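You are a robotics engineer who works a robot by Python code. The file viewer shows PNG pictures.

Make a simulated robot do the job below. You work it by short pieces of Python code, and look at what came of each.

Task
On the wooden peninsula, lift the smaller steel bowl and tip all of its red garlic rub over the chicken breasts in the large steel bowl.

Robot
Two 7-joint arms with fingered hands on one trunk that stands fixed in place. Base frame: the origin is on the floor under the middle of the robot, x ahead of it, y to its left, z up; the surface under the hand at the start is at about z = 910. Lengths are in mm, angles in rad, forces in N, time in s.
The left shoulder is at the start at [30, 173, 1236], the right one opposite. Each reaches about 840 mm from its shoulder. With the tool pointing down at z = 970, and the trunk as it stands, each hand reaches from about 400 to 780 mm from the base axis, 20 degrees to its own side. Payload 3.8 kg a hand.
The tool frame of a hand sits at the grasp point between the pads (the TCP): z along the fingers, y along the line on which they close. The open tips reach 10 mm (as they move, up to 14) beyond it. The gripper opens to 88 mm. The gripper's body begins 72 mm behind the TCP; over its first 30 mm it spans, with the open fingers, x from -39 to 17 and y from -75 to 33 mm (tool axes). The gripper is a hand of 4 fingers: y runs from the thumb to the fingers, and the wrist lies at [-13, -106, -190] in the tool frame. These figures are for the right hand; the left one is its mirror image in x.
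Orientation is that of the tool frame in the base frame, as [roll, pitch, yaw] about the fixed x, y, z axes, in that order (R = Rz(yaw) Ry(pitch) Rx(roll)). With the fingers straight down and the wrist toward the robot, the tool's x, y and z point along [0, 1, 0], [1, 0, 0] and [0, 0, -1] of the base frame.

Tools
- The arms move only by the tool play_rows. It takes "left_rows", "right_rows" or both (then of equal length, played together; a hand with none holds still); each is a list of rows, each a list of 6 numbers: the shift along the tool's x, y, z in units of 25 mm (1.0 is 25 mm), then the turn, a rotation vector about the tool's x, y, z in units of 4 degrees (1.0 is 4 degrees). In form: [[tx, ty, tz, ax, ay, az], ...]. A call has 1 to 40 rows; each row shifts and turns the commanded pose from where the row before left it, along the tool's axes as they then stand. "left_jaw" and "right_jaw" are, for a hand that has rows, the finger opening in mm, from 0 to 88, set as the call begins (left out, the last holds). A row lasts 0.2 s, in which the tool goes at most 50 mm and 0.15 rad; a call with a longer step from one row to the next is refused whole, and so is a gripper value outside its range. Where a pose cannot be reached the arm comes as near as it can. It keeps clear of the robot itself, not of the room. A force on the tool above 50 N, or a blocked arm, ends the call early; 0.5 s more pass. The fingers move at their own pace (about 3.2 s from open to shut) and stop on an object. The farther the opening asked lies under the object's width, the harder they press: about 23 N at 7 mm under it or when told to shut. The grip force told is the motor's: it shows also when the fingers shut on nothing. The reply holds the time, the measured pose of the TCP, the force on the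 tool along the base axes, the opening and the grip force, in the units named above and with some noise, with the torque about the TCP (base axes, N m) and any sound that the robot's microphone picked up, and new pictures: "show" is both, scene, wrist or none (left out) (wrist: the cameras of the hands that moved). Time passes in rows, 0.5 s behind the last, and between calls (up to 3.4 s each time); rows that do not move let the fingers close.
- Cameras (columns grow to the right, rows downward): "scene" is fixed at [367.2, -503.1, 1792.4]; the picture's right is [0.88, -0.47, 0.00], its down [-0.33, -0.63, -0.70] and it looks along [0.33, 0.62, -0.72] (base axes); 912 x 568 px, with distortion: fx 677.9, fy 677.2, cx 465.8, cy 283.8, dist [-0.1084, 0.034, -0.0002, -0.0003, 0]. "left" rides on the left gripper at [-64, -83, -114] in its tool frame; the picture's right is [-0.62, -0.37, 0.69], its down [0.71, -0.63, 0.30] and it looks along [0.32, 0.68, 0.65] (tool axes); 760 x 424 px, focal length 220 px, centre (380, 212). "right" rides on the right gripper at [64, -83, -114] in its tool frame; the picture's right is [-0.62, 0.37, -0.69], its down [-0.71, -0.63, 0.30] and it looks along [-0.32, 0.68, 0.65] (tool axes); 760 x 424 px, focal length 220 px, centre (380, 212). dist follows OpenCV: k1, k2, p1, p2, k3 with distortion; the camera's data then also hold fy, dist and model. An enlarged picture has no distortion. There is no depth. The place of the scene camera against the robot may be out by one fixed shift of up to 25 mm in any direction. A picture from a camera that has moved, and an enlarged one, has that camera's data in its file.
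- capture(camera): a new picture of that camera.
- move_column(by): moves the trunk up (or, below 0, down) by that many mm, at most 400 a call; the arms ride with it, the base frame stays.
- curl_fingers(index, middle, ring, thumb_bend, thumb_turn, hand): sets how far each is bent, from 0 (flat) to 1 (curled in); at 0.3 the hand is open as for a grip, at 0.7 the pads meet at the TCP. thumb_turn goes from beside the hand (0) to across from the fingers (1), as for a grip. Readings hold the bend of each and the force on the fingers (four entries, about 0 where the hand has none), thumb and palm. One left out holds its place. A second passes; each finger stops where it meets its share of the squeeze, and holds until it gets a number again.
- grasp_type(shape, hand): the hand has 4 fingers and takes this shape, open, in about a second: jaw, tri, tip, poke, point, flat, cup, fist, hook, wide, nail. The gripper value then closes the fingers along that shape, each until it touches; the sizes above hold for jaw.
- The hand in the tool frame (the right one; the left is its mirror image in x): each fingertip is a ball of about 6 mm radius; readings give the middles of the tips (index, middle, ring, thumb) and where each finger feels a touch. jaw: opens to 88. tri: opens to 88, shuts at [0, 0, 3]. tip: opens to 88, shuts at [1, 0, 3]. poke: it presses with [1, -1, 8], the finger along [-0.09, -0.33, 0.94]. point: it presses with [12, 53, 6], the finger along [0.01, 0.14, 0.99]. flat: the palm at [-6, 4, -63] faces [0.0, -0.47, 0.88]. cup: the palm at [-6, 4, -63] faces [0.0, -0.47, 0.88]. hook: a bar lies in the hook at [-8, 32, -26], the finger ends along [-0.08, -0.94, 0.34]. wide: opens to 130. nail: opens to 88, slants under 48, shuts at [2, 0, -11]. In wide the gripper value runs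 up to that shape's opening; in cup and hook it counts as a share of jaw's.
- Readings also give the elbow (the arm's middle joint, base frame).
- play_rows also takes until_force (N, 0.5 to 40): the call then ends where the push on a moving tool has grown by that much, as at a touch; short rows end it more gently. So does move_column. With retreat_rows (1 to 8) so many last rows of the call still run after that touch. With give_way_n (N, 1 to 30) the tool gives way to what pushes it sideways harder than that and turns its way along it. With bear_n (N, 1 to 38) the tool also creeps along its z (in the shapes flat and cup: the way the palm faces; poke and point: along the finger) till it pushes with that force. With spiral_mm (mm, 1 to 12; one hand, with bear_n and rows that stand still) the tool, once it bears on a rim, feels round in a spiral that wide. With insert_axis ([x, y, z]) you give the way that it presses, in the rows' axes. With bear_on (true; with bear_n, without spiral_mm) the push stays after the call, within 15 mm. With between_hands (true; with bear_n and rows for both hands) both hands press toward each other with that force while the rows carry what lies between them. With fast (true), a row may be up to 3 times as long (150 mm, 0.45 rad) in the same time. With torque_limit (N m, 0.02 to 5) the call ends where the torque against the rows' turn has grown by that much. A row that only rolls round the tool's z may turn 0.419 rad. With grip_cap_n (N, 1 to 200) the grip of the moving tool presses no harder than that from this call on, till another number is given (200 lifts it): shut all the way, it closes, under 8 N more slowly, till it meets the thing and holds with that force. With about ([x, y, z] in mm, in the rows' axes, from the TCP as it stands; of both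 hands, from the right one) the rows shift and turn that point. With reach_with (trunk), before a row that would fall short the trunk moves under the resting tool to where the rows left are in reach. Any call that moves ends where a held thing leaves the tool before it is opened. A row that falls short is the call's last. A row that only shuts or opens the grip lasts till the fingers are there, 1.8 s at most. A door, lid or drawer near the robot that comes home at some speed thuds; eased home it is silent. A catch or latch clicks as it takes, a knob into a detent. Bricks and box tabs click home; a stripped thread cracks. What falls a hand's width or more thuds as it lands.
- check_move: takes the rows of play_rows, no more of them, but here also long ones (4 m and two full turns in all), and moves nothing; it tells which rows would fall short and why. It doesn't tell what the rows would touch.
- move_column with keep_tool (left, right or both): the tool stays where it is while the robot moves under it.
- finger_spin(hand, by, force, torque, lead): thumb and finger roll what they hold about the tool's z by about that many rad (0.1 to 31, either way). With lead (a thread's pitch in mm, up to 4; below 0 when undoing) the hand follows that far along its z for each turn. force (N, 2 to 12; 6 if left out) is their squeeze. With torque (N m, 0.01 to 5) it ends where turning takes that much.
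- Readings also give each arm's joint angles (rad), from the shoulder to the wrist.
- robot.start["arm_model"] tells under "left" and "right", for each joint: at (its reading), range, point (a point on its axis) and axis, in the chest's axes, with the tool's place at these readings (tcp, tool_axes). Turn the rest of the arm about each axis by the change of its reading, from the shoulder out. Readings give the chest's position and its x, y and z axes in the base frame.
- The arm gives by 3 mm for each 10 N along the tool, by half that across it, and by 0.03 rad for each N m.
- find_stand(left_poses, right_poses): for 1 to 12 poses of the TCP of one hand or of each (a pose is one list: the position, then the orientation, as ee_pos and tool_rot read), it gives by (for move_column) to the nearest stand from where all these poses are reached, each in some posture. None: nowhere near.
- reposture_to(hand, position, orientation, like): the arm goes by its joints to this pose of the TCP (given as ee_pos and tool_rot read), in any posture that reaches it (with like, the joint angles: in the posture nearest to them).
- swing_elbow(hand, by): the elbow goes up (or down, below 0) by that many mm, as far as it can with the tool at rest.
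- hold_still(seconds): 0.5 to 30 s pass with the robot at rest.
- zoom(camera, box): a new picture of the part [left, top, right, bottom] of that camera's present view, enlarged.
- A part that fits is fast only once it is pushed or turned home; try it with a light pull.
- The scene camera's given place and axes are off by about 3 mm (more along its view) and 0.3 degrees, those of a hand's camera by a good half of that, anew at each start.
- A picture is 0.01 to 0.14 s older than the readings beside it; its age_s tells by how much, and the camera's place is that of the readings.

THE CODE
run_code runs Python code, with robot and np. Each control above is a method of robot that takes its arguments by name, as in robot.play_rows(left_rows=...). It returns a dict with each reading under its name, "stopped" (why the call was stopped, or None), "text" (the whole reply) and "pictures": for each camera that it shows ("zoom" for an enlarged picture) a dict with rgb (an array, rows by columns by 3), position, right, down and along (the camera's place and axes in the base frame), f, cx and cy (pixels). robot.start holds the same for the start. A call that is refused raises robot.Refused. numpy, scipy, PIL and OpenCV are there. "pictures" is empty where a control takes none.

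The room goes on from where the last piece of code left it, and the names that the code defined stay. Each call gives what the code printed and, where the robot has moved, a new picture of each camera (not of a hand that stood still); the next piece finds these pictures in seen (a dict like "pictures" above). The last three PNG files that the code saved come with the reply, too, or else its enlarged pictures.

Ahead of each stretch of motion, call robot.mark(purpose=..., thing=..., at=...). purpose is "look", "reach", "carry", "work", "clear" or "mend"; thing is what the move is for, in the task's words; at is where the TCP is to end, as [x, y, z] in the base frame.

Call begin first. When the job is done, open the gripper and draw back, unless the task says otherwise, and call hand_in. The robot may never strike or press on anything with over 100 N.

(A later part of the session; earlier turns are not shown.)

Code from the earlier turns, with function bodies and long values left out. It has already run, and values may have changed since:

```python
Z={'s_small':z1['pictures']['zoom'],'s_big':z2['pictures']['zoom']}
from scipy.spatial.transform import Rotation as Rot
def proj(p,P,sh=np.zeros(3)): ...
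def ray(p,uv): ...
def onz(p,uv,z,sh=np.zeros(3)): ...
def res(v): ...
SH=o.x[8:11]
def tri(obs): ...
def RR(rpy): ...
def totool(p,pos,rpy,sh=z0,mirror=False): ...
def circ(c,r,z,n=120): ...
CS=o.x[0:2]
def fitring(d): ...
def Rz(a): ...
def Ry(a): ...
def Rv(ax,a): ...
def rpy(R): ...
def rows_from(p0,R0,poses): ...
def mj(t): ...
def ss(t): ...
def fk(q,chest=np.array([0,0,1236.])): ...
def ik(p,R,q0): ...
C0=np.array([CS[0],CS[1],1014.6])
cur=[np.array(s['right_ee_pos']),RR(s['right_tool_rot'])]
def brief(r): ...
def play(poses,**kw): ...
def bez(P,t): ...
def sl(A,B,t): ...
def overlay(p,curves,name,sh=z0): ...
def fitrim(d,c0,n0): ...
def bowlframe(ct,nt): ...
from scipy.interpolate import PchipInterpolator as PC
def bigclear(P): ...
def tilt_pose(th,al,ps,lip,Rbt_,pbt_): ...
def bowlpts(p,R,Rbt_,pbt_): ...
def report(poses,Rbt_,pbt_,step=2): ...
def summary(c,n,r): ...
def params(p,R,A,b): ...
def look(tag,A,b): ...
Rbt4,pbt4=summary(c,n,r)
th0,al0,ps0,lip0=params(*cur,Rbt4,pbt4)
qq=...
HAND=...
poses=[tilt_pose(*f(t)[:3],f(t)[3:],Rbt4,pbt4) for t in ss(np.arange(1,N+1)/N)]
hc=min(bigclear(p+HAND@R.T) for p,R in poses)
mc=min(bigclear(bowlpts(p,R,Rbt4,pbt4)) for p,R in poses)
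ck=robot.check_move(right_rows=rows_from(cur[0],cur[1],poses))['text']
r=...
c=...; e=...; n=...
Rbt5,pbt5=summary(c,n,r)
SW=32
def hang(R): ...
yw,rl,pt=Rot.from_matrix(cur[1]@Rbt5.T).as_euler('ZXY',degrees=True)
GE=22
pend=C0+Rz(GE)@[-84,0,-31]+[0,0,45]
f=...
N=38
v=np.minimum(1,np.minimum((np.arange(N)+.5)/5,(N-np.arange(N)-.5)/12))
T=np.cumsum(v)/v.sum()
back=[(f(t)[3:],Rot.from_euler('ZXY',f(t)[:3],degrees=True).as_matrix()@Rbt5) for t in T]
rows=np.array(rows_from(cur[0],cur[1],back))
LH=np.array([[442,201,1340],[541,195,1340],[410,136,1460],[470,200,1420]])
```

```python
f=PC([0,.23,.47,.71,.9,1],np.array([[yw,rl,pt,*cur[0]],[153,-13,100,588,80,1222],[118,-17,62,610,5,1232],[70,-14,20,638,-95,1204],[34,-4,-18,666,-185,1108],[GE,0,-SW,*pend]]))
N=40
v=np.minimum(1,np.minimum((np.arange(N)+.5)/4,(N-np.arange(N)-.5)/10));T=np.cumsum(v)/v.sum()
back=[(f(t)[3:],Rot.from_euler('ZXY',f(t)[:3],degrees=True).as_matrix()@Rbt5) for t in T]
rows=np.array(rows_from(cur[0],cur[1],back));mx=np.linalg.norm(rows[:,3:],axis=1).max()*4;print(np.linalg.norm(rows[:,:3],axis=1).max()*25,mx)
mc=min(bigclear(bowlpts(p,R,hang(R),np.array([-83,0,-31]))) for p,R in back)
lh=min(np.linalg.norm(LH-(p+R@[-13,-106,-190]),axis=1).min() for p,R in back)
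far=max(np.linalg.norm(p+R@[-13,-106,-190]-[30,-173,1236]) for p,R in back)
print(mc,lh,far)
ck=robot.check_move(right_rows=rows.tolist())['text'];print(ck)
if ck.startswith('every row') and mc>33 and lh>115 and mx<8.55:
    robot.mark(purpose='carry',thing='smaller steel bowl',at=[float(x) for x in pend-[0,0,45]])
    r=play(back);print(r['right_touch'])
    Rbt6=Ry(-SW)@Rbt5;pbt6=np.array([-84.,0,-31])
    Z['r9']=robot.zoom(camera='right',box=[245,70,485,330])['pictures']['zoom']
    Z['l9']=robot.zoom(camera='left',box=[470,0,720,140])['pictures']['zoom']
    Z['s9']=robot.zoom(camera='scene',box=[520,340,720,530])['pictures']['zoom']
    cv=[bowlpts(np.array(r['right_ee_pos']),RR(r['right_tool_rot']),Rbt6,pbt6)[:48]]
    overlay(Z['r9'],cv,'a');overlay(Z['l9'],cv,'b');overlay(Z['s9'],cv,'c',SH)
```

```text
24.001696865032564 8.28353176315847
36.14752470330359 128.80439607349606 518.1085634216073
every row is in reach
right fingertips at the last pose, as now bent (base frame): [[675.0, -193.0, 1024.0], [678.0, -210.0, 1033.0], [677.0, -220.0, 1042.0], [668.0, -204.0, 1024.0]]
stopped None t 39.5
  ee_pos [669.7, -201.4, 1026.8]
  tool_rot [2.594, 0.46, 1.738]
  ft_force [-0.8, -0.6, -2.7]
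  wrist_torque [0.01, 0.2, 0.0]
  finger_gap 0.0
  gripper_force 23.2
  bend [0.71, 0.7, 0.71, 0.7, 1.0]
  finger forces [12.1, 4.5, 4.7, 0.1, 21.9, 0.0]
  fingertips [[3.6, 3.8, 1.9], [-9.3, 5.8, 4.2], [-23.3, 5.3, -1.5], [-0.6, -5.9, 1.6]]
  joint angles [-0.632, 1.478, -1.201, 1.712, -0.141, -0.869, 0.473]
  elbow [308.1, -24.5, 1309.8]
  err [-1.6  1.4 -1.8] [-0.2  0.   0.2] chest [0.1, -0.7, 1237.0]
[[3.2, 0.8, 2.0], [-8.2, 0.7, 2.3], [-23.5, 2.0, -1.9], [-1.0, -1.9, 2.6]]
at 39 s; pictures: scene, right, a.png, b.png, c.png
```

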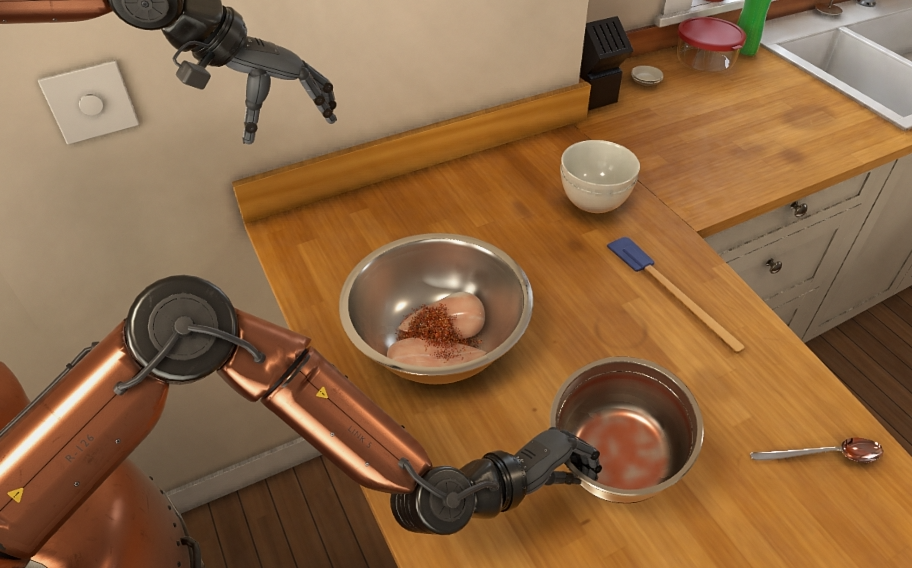

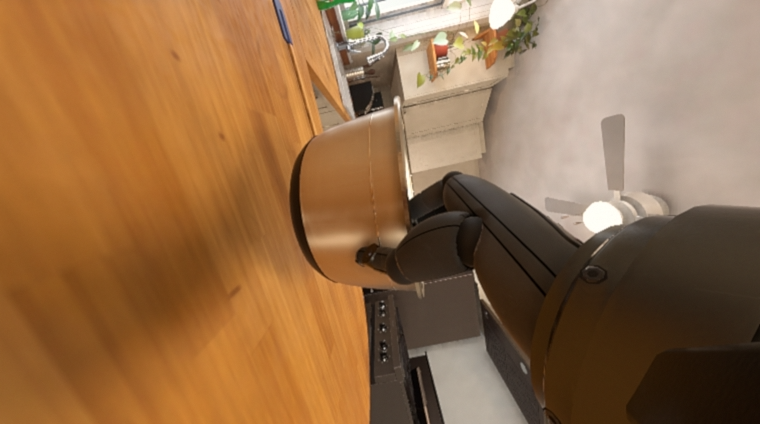

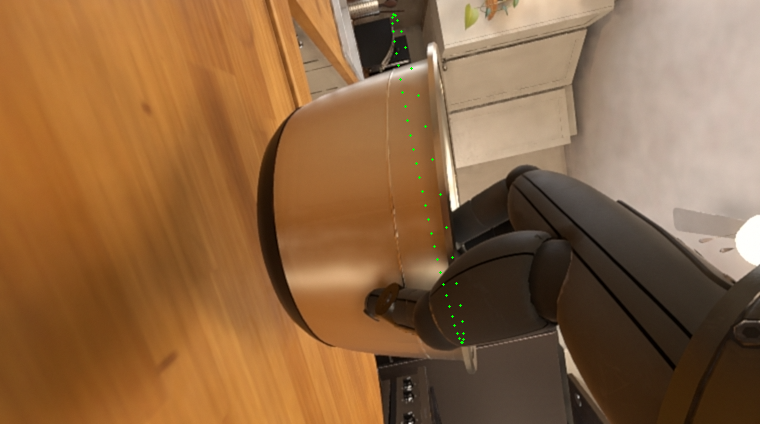

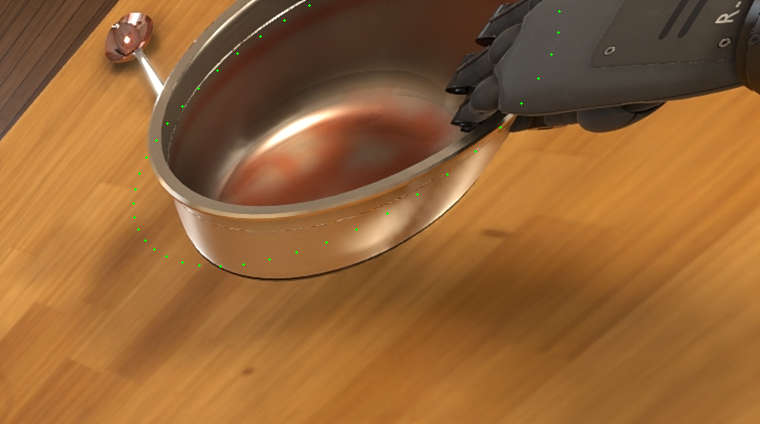

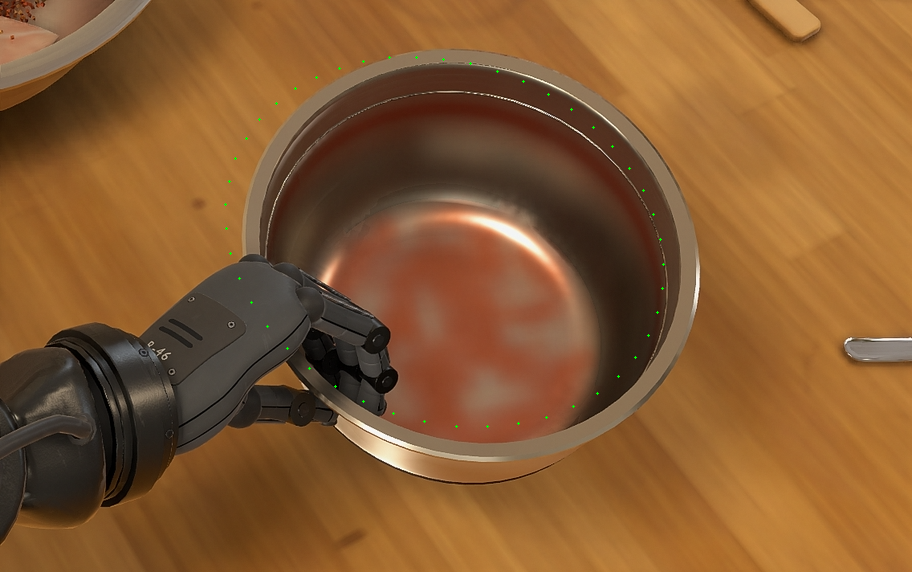

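```python
c,n,e=fitrim({'s9':[(242,235),(255,165),(300,100),(370,60),(450,48),(540,66),(620,114),(680,190),(700,275),(685,345),(640,410),(570,451),(495,462),(410,446),(340,411)],
 'l9':[(148,145),(160,95),(190,45),(230,3),(160,185),(200,211),(260,220),(340,209),(420,179),(480,143)],'r9':[(433,43),(472,372)]},C0+[0,0,50],[0,0,1])
print(e);Rbt7,pbt7=summary(c,n,r);print(Rbt7.round(3))
print(Rot.from_matrix(cur[1]@Rbt7.T).as_euler('ZXY',degrees=True))
Rf=Rz(20)@Rbt7;pf=C0+Rz(20)@pbt7
print(pf,'cam',pf+Rf@[64,-83,-114],'wrist',pf+Rf@[-13,-106,-190],Rf[:,2])
print(bowlpts(*cur,Rbt7,pbt7)[:,2].min())
```

```text
1.8469887029631094
[ 744.  -187.  1073.6] tilt 10.543963977714569 heading -159.66711332076005
pbt [-82.9   0.  -32.3] alpha -171.45660754672318 lip [ 660. -223. 1057.] clr 120.92637104639076 rel [-10.5  25.7   6.4]
[[-0.049  0.932  0.36 ]
 [ 0.883  0.209 -0.421]
 [-0.467  0.297 -0.833]]
[ 11.7267906    1.72083938 -10.49436983]
[ 671.27155299 -199.71262116  982.28195279] cam [ 527.32016071 -159.35137898 1022.65479998] wrist [ 498.95520537 -213.09791086 1115.07092206] [ 0.48203039 -0.27228339 -0.83277155]
966.0454866747177
at 39 s; pictures: none, as the robot has not moved
```

```python
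Rf=Rz(18)@Rbt7;pf=C0+Rz(18)@pbt7+[0,0,-2]
p0,R0=cur[0].copy(),cur[1].copy();N=11;poses=[]
for i in range(1,N+1):
    t=i/N;a=ss(t/.7);p=p0+(pf-p0)*a;p[2]=p0[2]+(pf[2]-p0[2])*(1-(1-t)**1.35)
    poses.append((p,sl(R0,Rf,a)))
print([round(bowlpts(p,R,Rbt7,pbt7)[:,2].min()) for p,R in poses])
robot.mark(purpose='carry',thing='smaller steel bowl',at=[float(x) for x in pf])
r=play(poses,until_force=4.5)
Z['r10']=robot.zoom(camera='right',box=[245,70,485,330])['pictures']['zoom']
Z['l10']=robot.zoom(camera='left',box=[490,0,720,140])['pictures']['zoom']
Z['s10']=robot.zoom(camera='scene',box=[520,350,720,530])['pictures']['zoom']
cv=[circ(CS,92.7,1014.6,60),circ(CS,74.4,935.9,60)]
overlay(Z['r10'],cv,'a');overlay(Z['l10'],cv,'b');overlay(Z['s10'],cv,'c',SH)
```

```text
[960, 953, 947, 940, 934, 929, 924, 920, 916, 913, 912]
stopped None t 42.0
  ee_pos [670.7, -197.0, 981.5]
  tool_rot [2.801, 0.488, 1.942]
  ft_force [-0.1, 0.0, -2.1]
  wrist_torque [0.0, 0.16, 0.01]
  finger_gap 0.0
  gripper_force 23.2
  bend [0.71, 0.7, 0.71, 0.7, 1.0]
  finger forces [12.0, 4.0, 4.2, 0.1, 20.5, 0.0]
  fingertips [[3.6, 3.8, 1.9], [-9.3, 5.8, 4.2], [-23.3, 5.2, -2.5], [-0.5, -5.8, 2.0]]
  joint angles [-0.552, 1.485, -1.155, 1.593, -0.387, -0.791, 0.497]
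  elbow [320.0, -47.3, 1295.3]
  err [ 0.4 -0.   1.2] [-0.2  0.1  0.1] chest [0.1, -0.7, 1237.0]
at 42 s; pictures: scene, right, a.png, b.png, c.png
```

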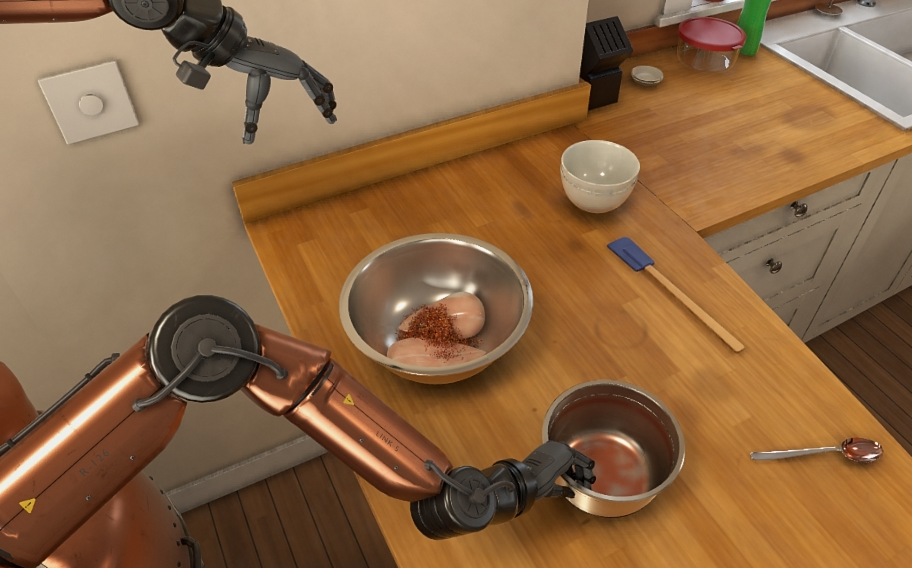

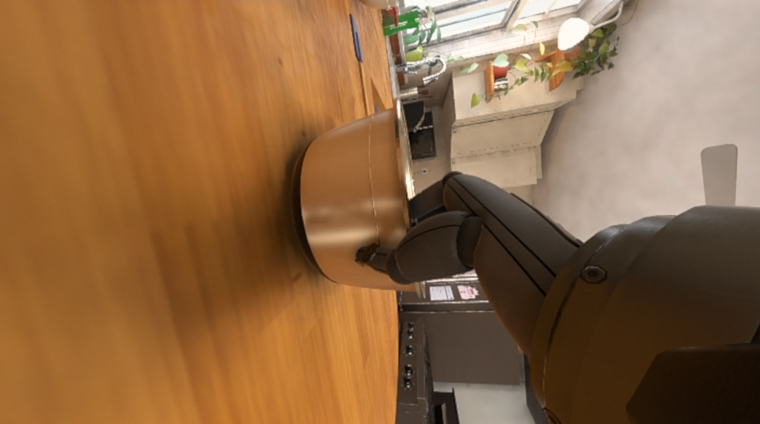

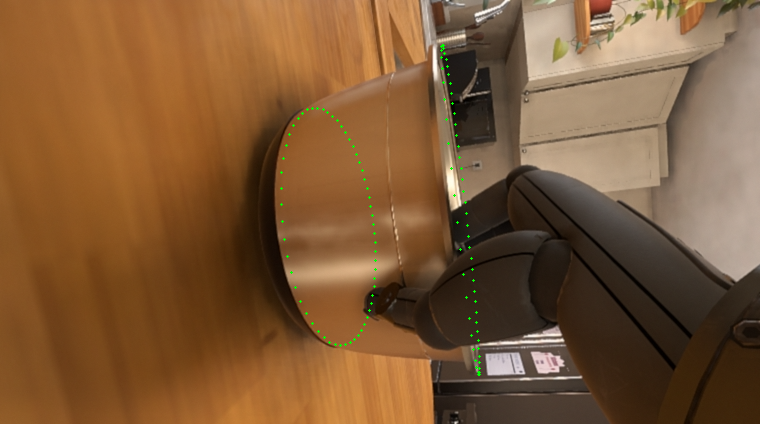

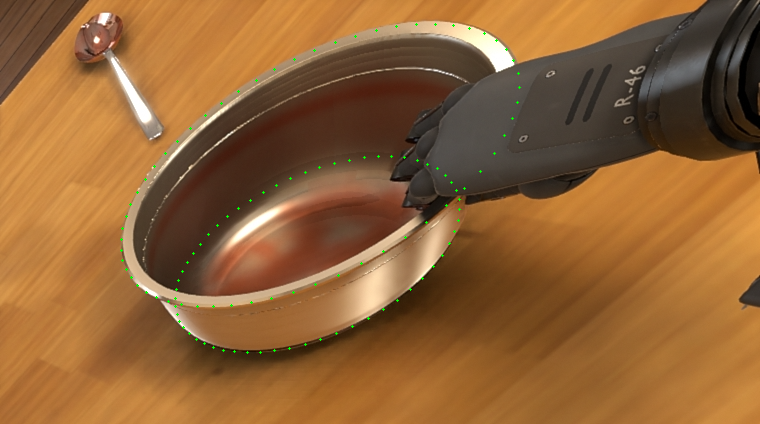

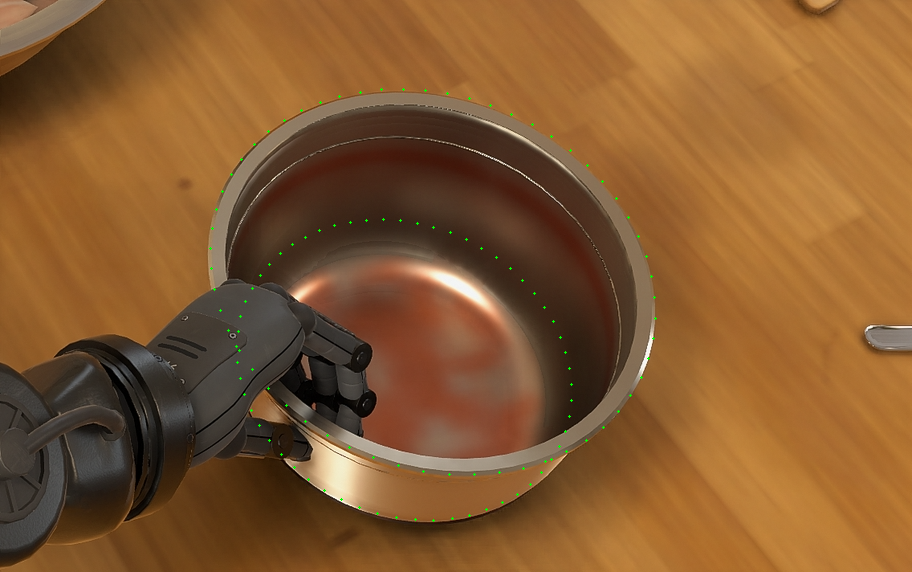

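```python
p0,R0=cur[0].copy(),cur[1].copy()
r=play([(p0+[0,0,-1.2*i],R0) for i in range(1,4)],until_force=3)
if r['stopped'] or r['right_ft_force'][2]>-1.2:
    p0,R0=cur[0].copy(),cur[1].copy()
    d=R0@np.array([-.467,0,-.833]);d/=np.linalg.norm(d)
    pout=np.array([570,-240,1170.])
    robot.mark(purpose='clear',thing='smaller steel bowl',at=[float(x) for x in pout])
    r=play([(p0,R0)],right_jaw=44)
    if r['right_finger_gap']>35 and max(r['right_finger forces'])<1:
        N=11
        r=play([(bez([p0,p0+d*130,pout],ss(i/N)),R0) for i in range(1,N+1)])
Z['s11']=robot.zoom(camera='scene',box=[520,350,720,530])['pictures']['zoom']
Z['l11']=robot.zoom(camera='left',box=[405,130,590,295])['pictures']['zoom']
Z['s11b']=robot.zoom(camera='scene',box=[260,200,620,450])['pictures']['zoom']
overlay(Z['s11'],cv[:1],'a',SH);overlay(Z['l11'],[],'b');overlay(Z['s11b'],[],'c',SH)
```

```text
time: 43.2
left_ee_pos: [491.6, 202.8, 1346.4]
left_tool_rot: [3.141, 0.0, 1.573]
left_ft_force: [0.1, -0.2, -0.4]
left_wrist_torque: [0.01, -0.02, -0.02]
left_finger_gap: 87.4
left_gripper_force: 0.1
left_shape: jaw
left_bend: [0.3, 0.3, 0.3, 0.3, 0.97]
left_finger forces: [0.0, 0.0, 0.0, 0.0, 0.1, 0.0]
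left_fingertips: [[-4.9, 48.9, 1.9], [9.2, 49.8, 2.8], [23.7, 49.5, 0.2], [-0.5, -50.2, 0.7]]
left_joint angles: [-0.166, 0.086, 0.012, 1.679, -0.539, 0.827, 0.319]
left_elbow: [90.5, 272.1, 1538.8]
right_ee_pos: [670.7, -196.3, 979.8]
right_tool_rot: [2.799, 0.484, 1.942]
right_ft_force: [-0.7, 0.1, -0.6]
right_wrist_torque: [-0.02, 0.15, -0.02]
right_finger_gap: 0.0
right_gripper_force: 23.7
right_shape: jaw
right_bend: [0.71, 0.7, 0.71, 0.7, 1.0]
right_finger forces: [12.1, 3.8, 4.0, 0.0, 20.1, 0.0]
right_fingertips: [[3.6, 3.8, 1.9], [-9.3, 5.8, 4.2], [-23.3, 5.2, -2.5], [-0.5, -5.8, 2.0]]
right_touch: [[3.4, 1.0, 2.1], [-9.0, 0.7, 3.2], [-22.4, 1.0, -3.2], [0.1, -2.2, 2.4]]
right_joint angles: [-0.552, 1.487, -1.154, 1.595, -0.382, -0.794, 0.494]
right_elbow: [320.0, -47.3, 1295.3]
right joints allow a turn about the tool's z of: [1.222, -1.92]
trunk travel left (down, up): [-243.0, 347.0]
chest position: [-0.1, -0.7, 1237.0]
chest axes: [[1.0, 0.0, -0.0003], [0.0, 1.0, 0.0], [0.0003, 0.0, 1.0]]
stopped in row 3 (right hand): the force on the tool changed by as much as was asked; the commanded pose now lies on the row's line, as far along as the tool got
stopped stopped in row 3 (right hand): the force on the tool changed by as much as was asked; the commanded pose now lies on the row's line, as far along as the tool got t 43.2
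  ee_pos [670.7, -196.3, 979.8]
  tool_rot [2.799, 0.484, 1.942]
  ft_force [-0.7, 0.1, -0.6]
  wrist_torque [-0.02, 0.15, -0.02]
  finger_gap 0.0
  gripper_force 23.7
  bend [0.71, 0.7, 0.71, 0.7, 1.0]
  finger forces [12.1, 3.8, 4.0, 0.0, 20.1, 0.0]
  fingertips [[3.6, 3.8, 1.9], [-9.3, 5.8, 4.2], [-23.3, 5.2, -2.5], [-0.5, -5.8, 2.0]]
  joint angles [-0.552, 1.487, -1.154, 1.595, -0.382, -0.794, 0.494]
  elbow [320.0, -47.3, 1295.3]
  err [0. 0. 0.] [0. 0. 0.] chest [-0.1, -0.7, 1237.0]
stopped None t 44.5
  ee_pos [671.0, -196.4, 979.3]
  tool_rot [2.798, 0.486, 1.941]
  ft_force [-0.8, -0.1, 1.2]
  wrist_torque [0.0, 0.0, 0.01]
  finger_gap 43.2
  gripper_force 0.1
  bend [0.51, 0.5, 0.5, 0.52, 1.0]
  finger forces [0.1, 0.0, 0.1, 0.1, 0.0, 0.1]
  fingertips [[4.7, 28.1, 2.3], [-9.0, 27.8, 2.5], [-23.0, 27.7, -0.2], [-0.4, -29.2, 1.8]]
  joint angles [-0.55, 1.487, -1.152, 1.593, -0.382, -0.792, 0.494]
  elbow [324.0, -45.9, 1298.1]
  err [ 0.3 -0.1 -0.5] [-0.1 -0.1 -0. ] chest [-0.2, -0.6, 1237.0]
stopped None t 47.1
  ee_pos [569.0, -240.2, 1168.8]
  tool_rot [2.798, 0.484, 1.941]
  ft_force [-0.2, 0.0, 0.4]
  wrist_torque [0.01, 0.03, 0.02]
  finger_gap 43.4
  gripper_force 0.1
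  bend [0.51, 0.5, 0.5, 0.52, 1.0]
  finger forces [0.0, 0.0, 0.1, 0.1, 0.0, 0.0]
  fingertips [[4.7, 28.1, 2.3], [-9.0, 27.8, 2.5], [-23.0, 27.7, -0.2], [-0.4, -29.2, 1.8]]
  joint angles [-0.876, 0.965, -1.442, 2.066, -0.852, -0.845, 0.538]
  elbow [228.7, -62.6, 1468.9]
  err [-1.  -0.2 -1.2] [ 0. -0. -0.] chest [-0.1, -0.5, 1236.8]
at 47 s; pictures: scene, right, a.png, b.png, c.png
```

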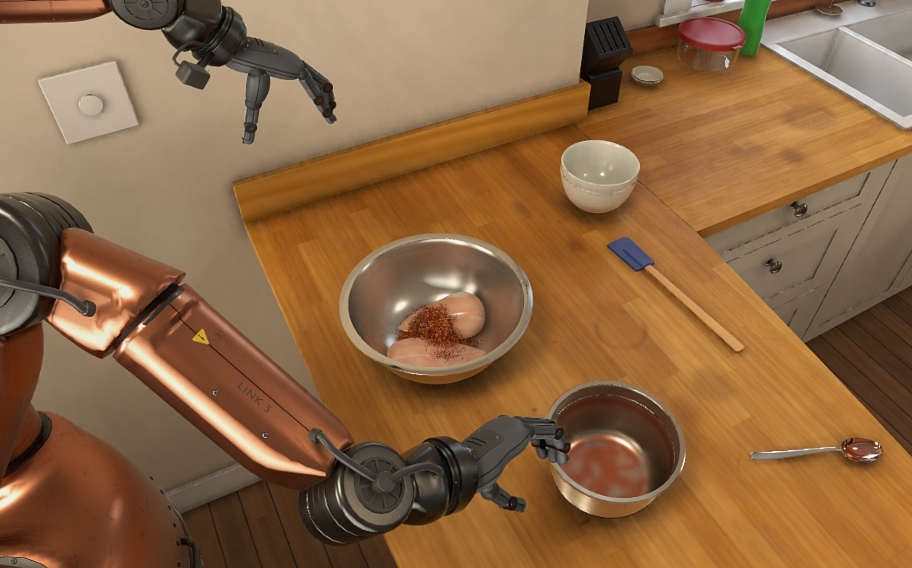

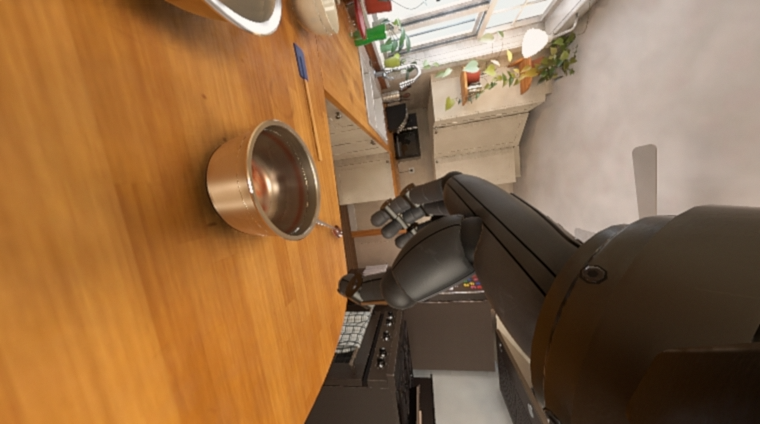

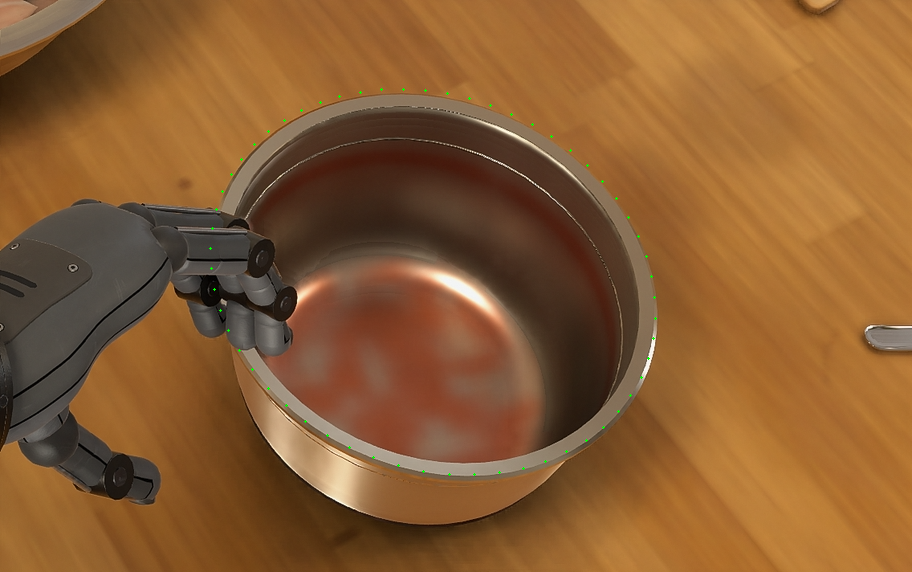

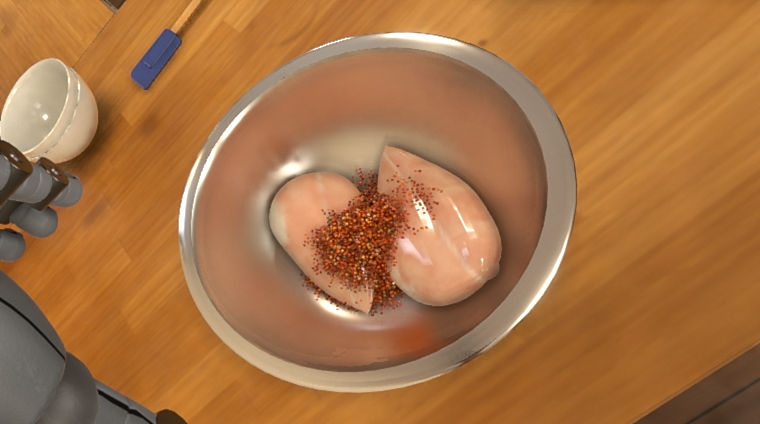

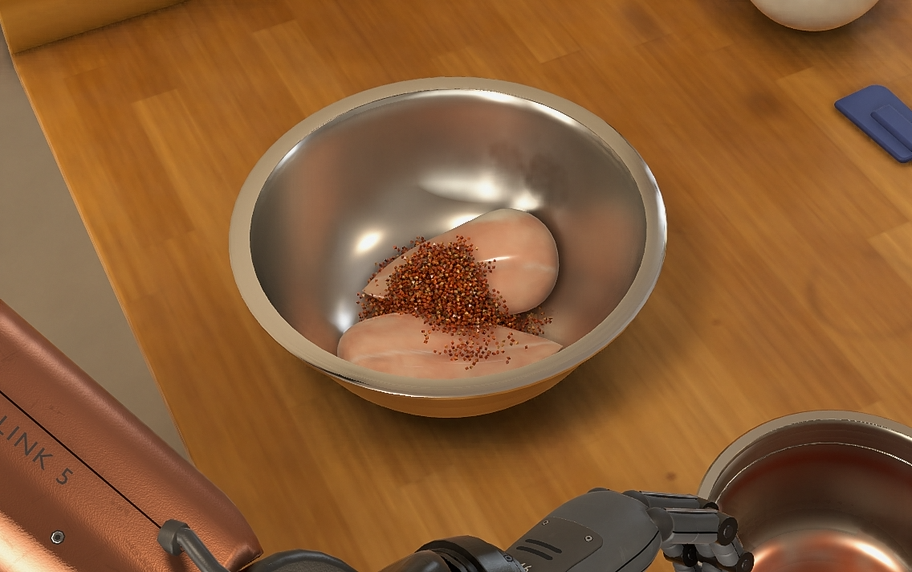

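Request:
hand_in()

```text
Handed in.
```

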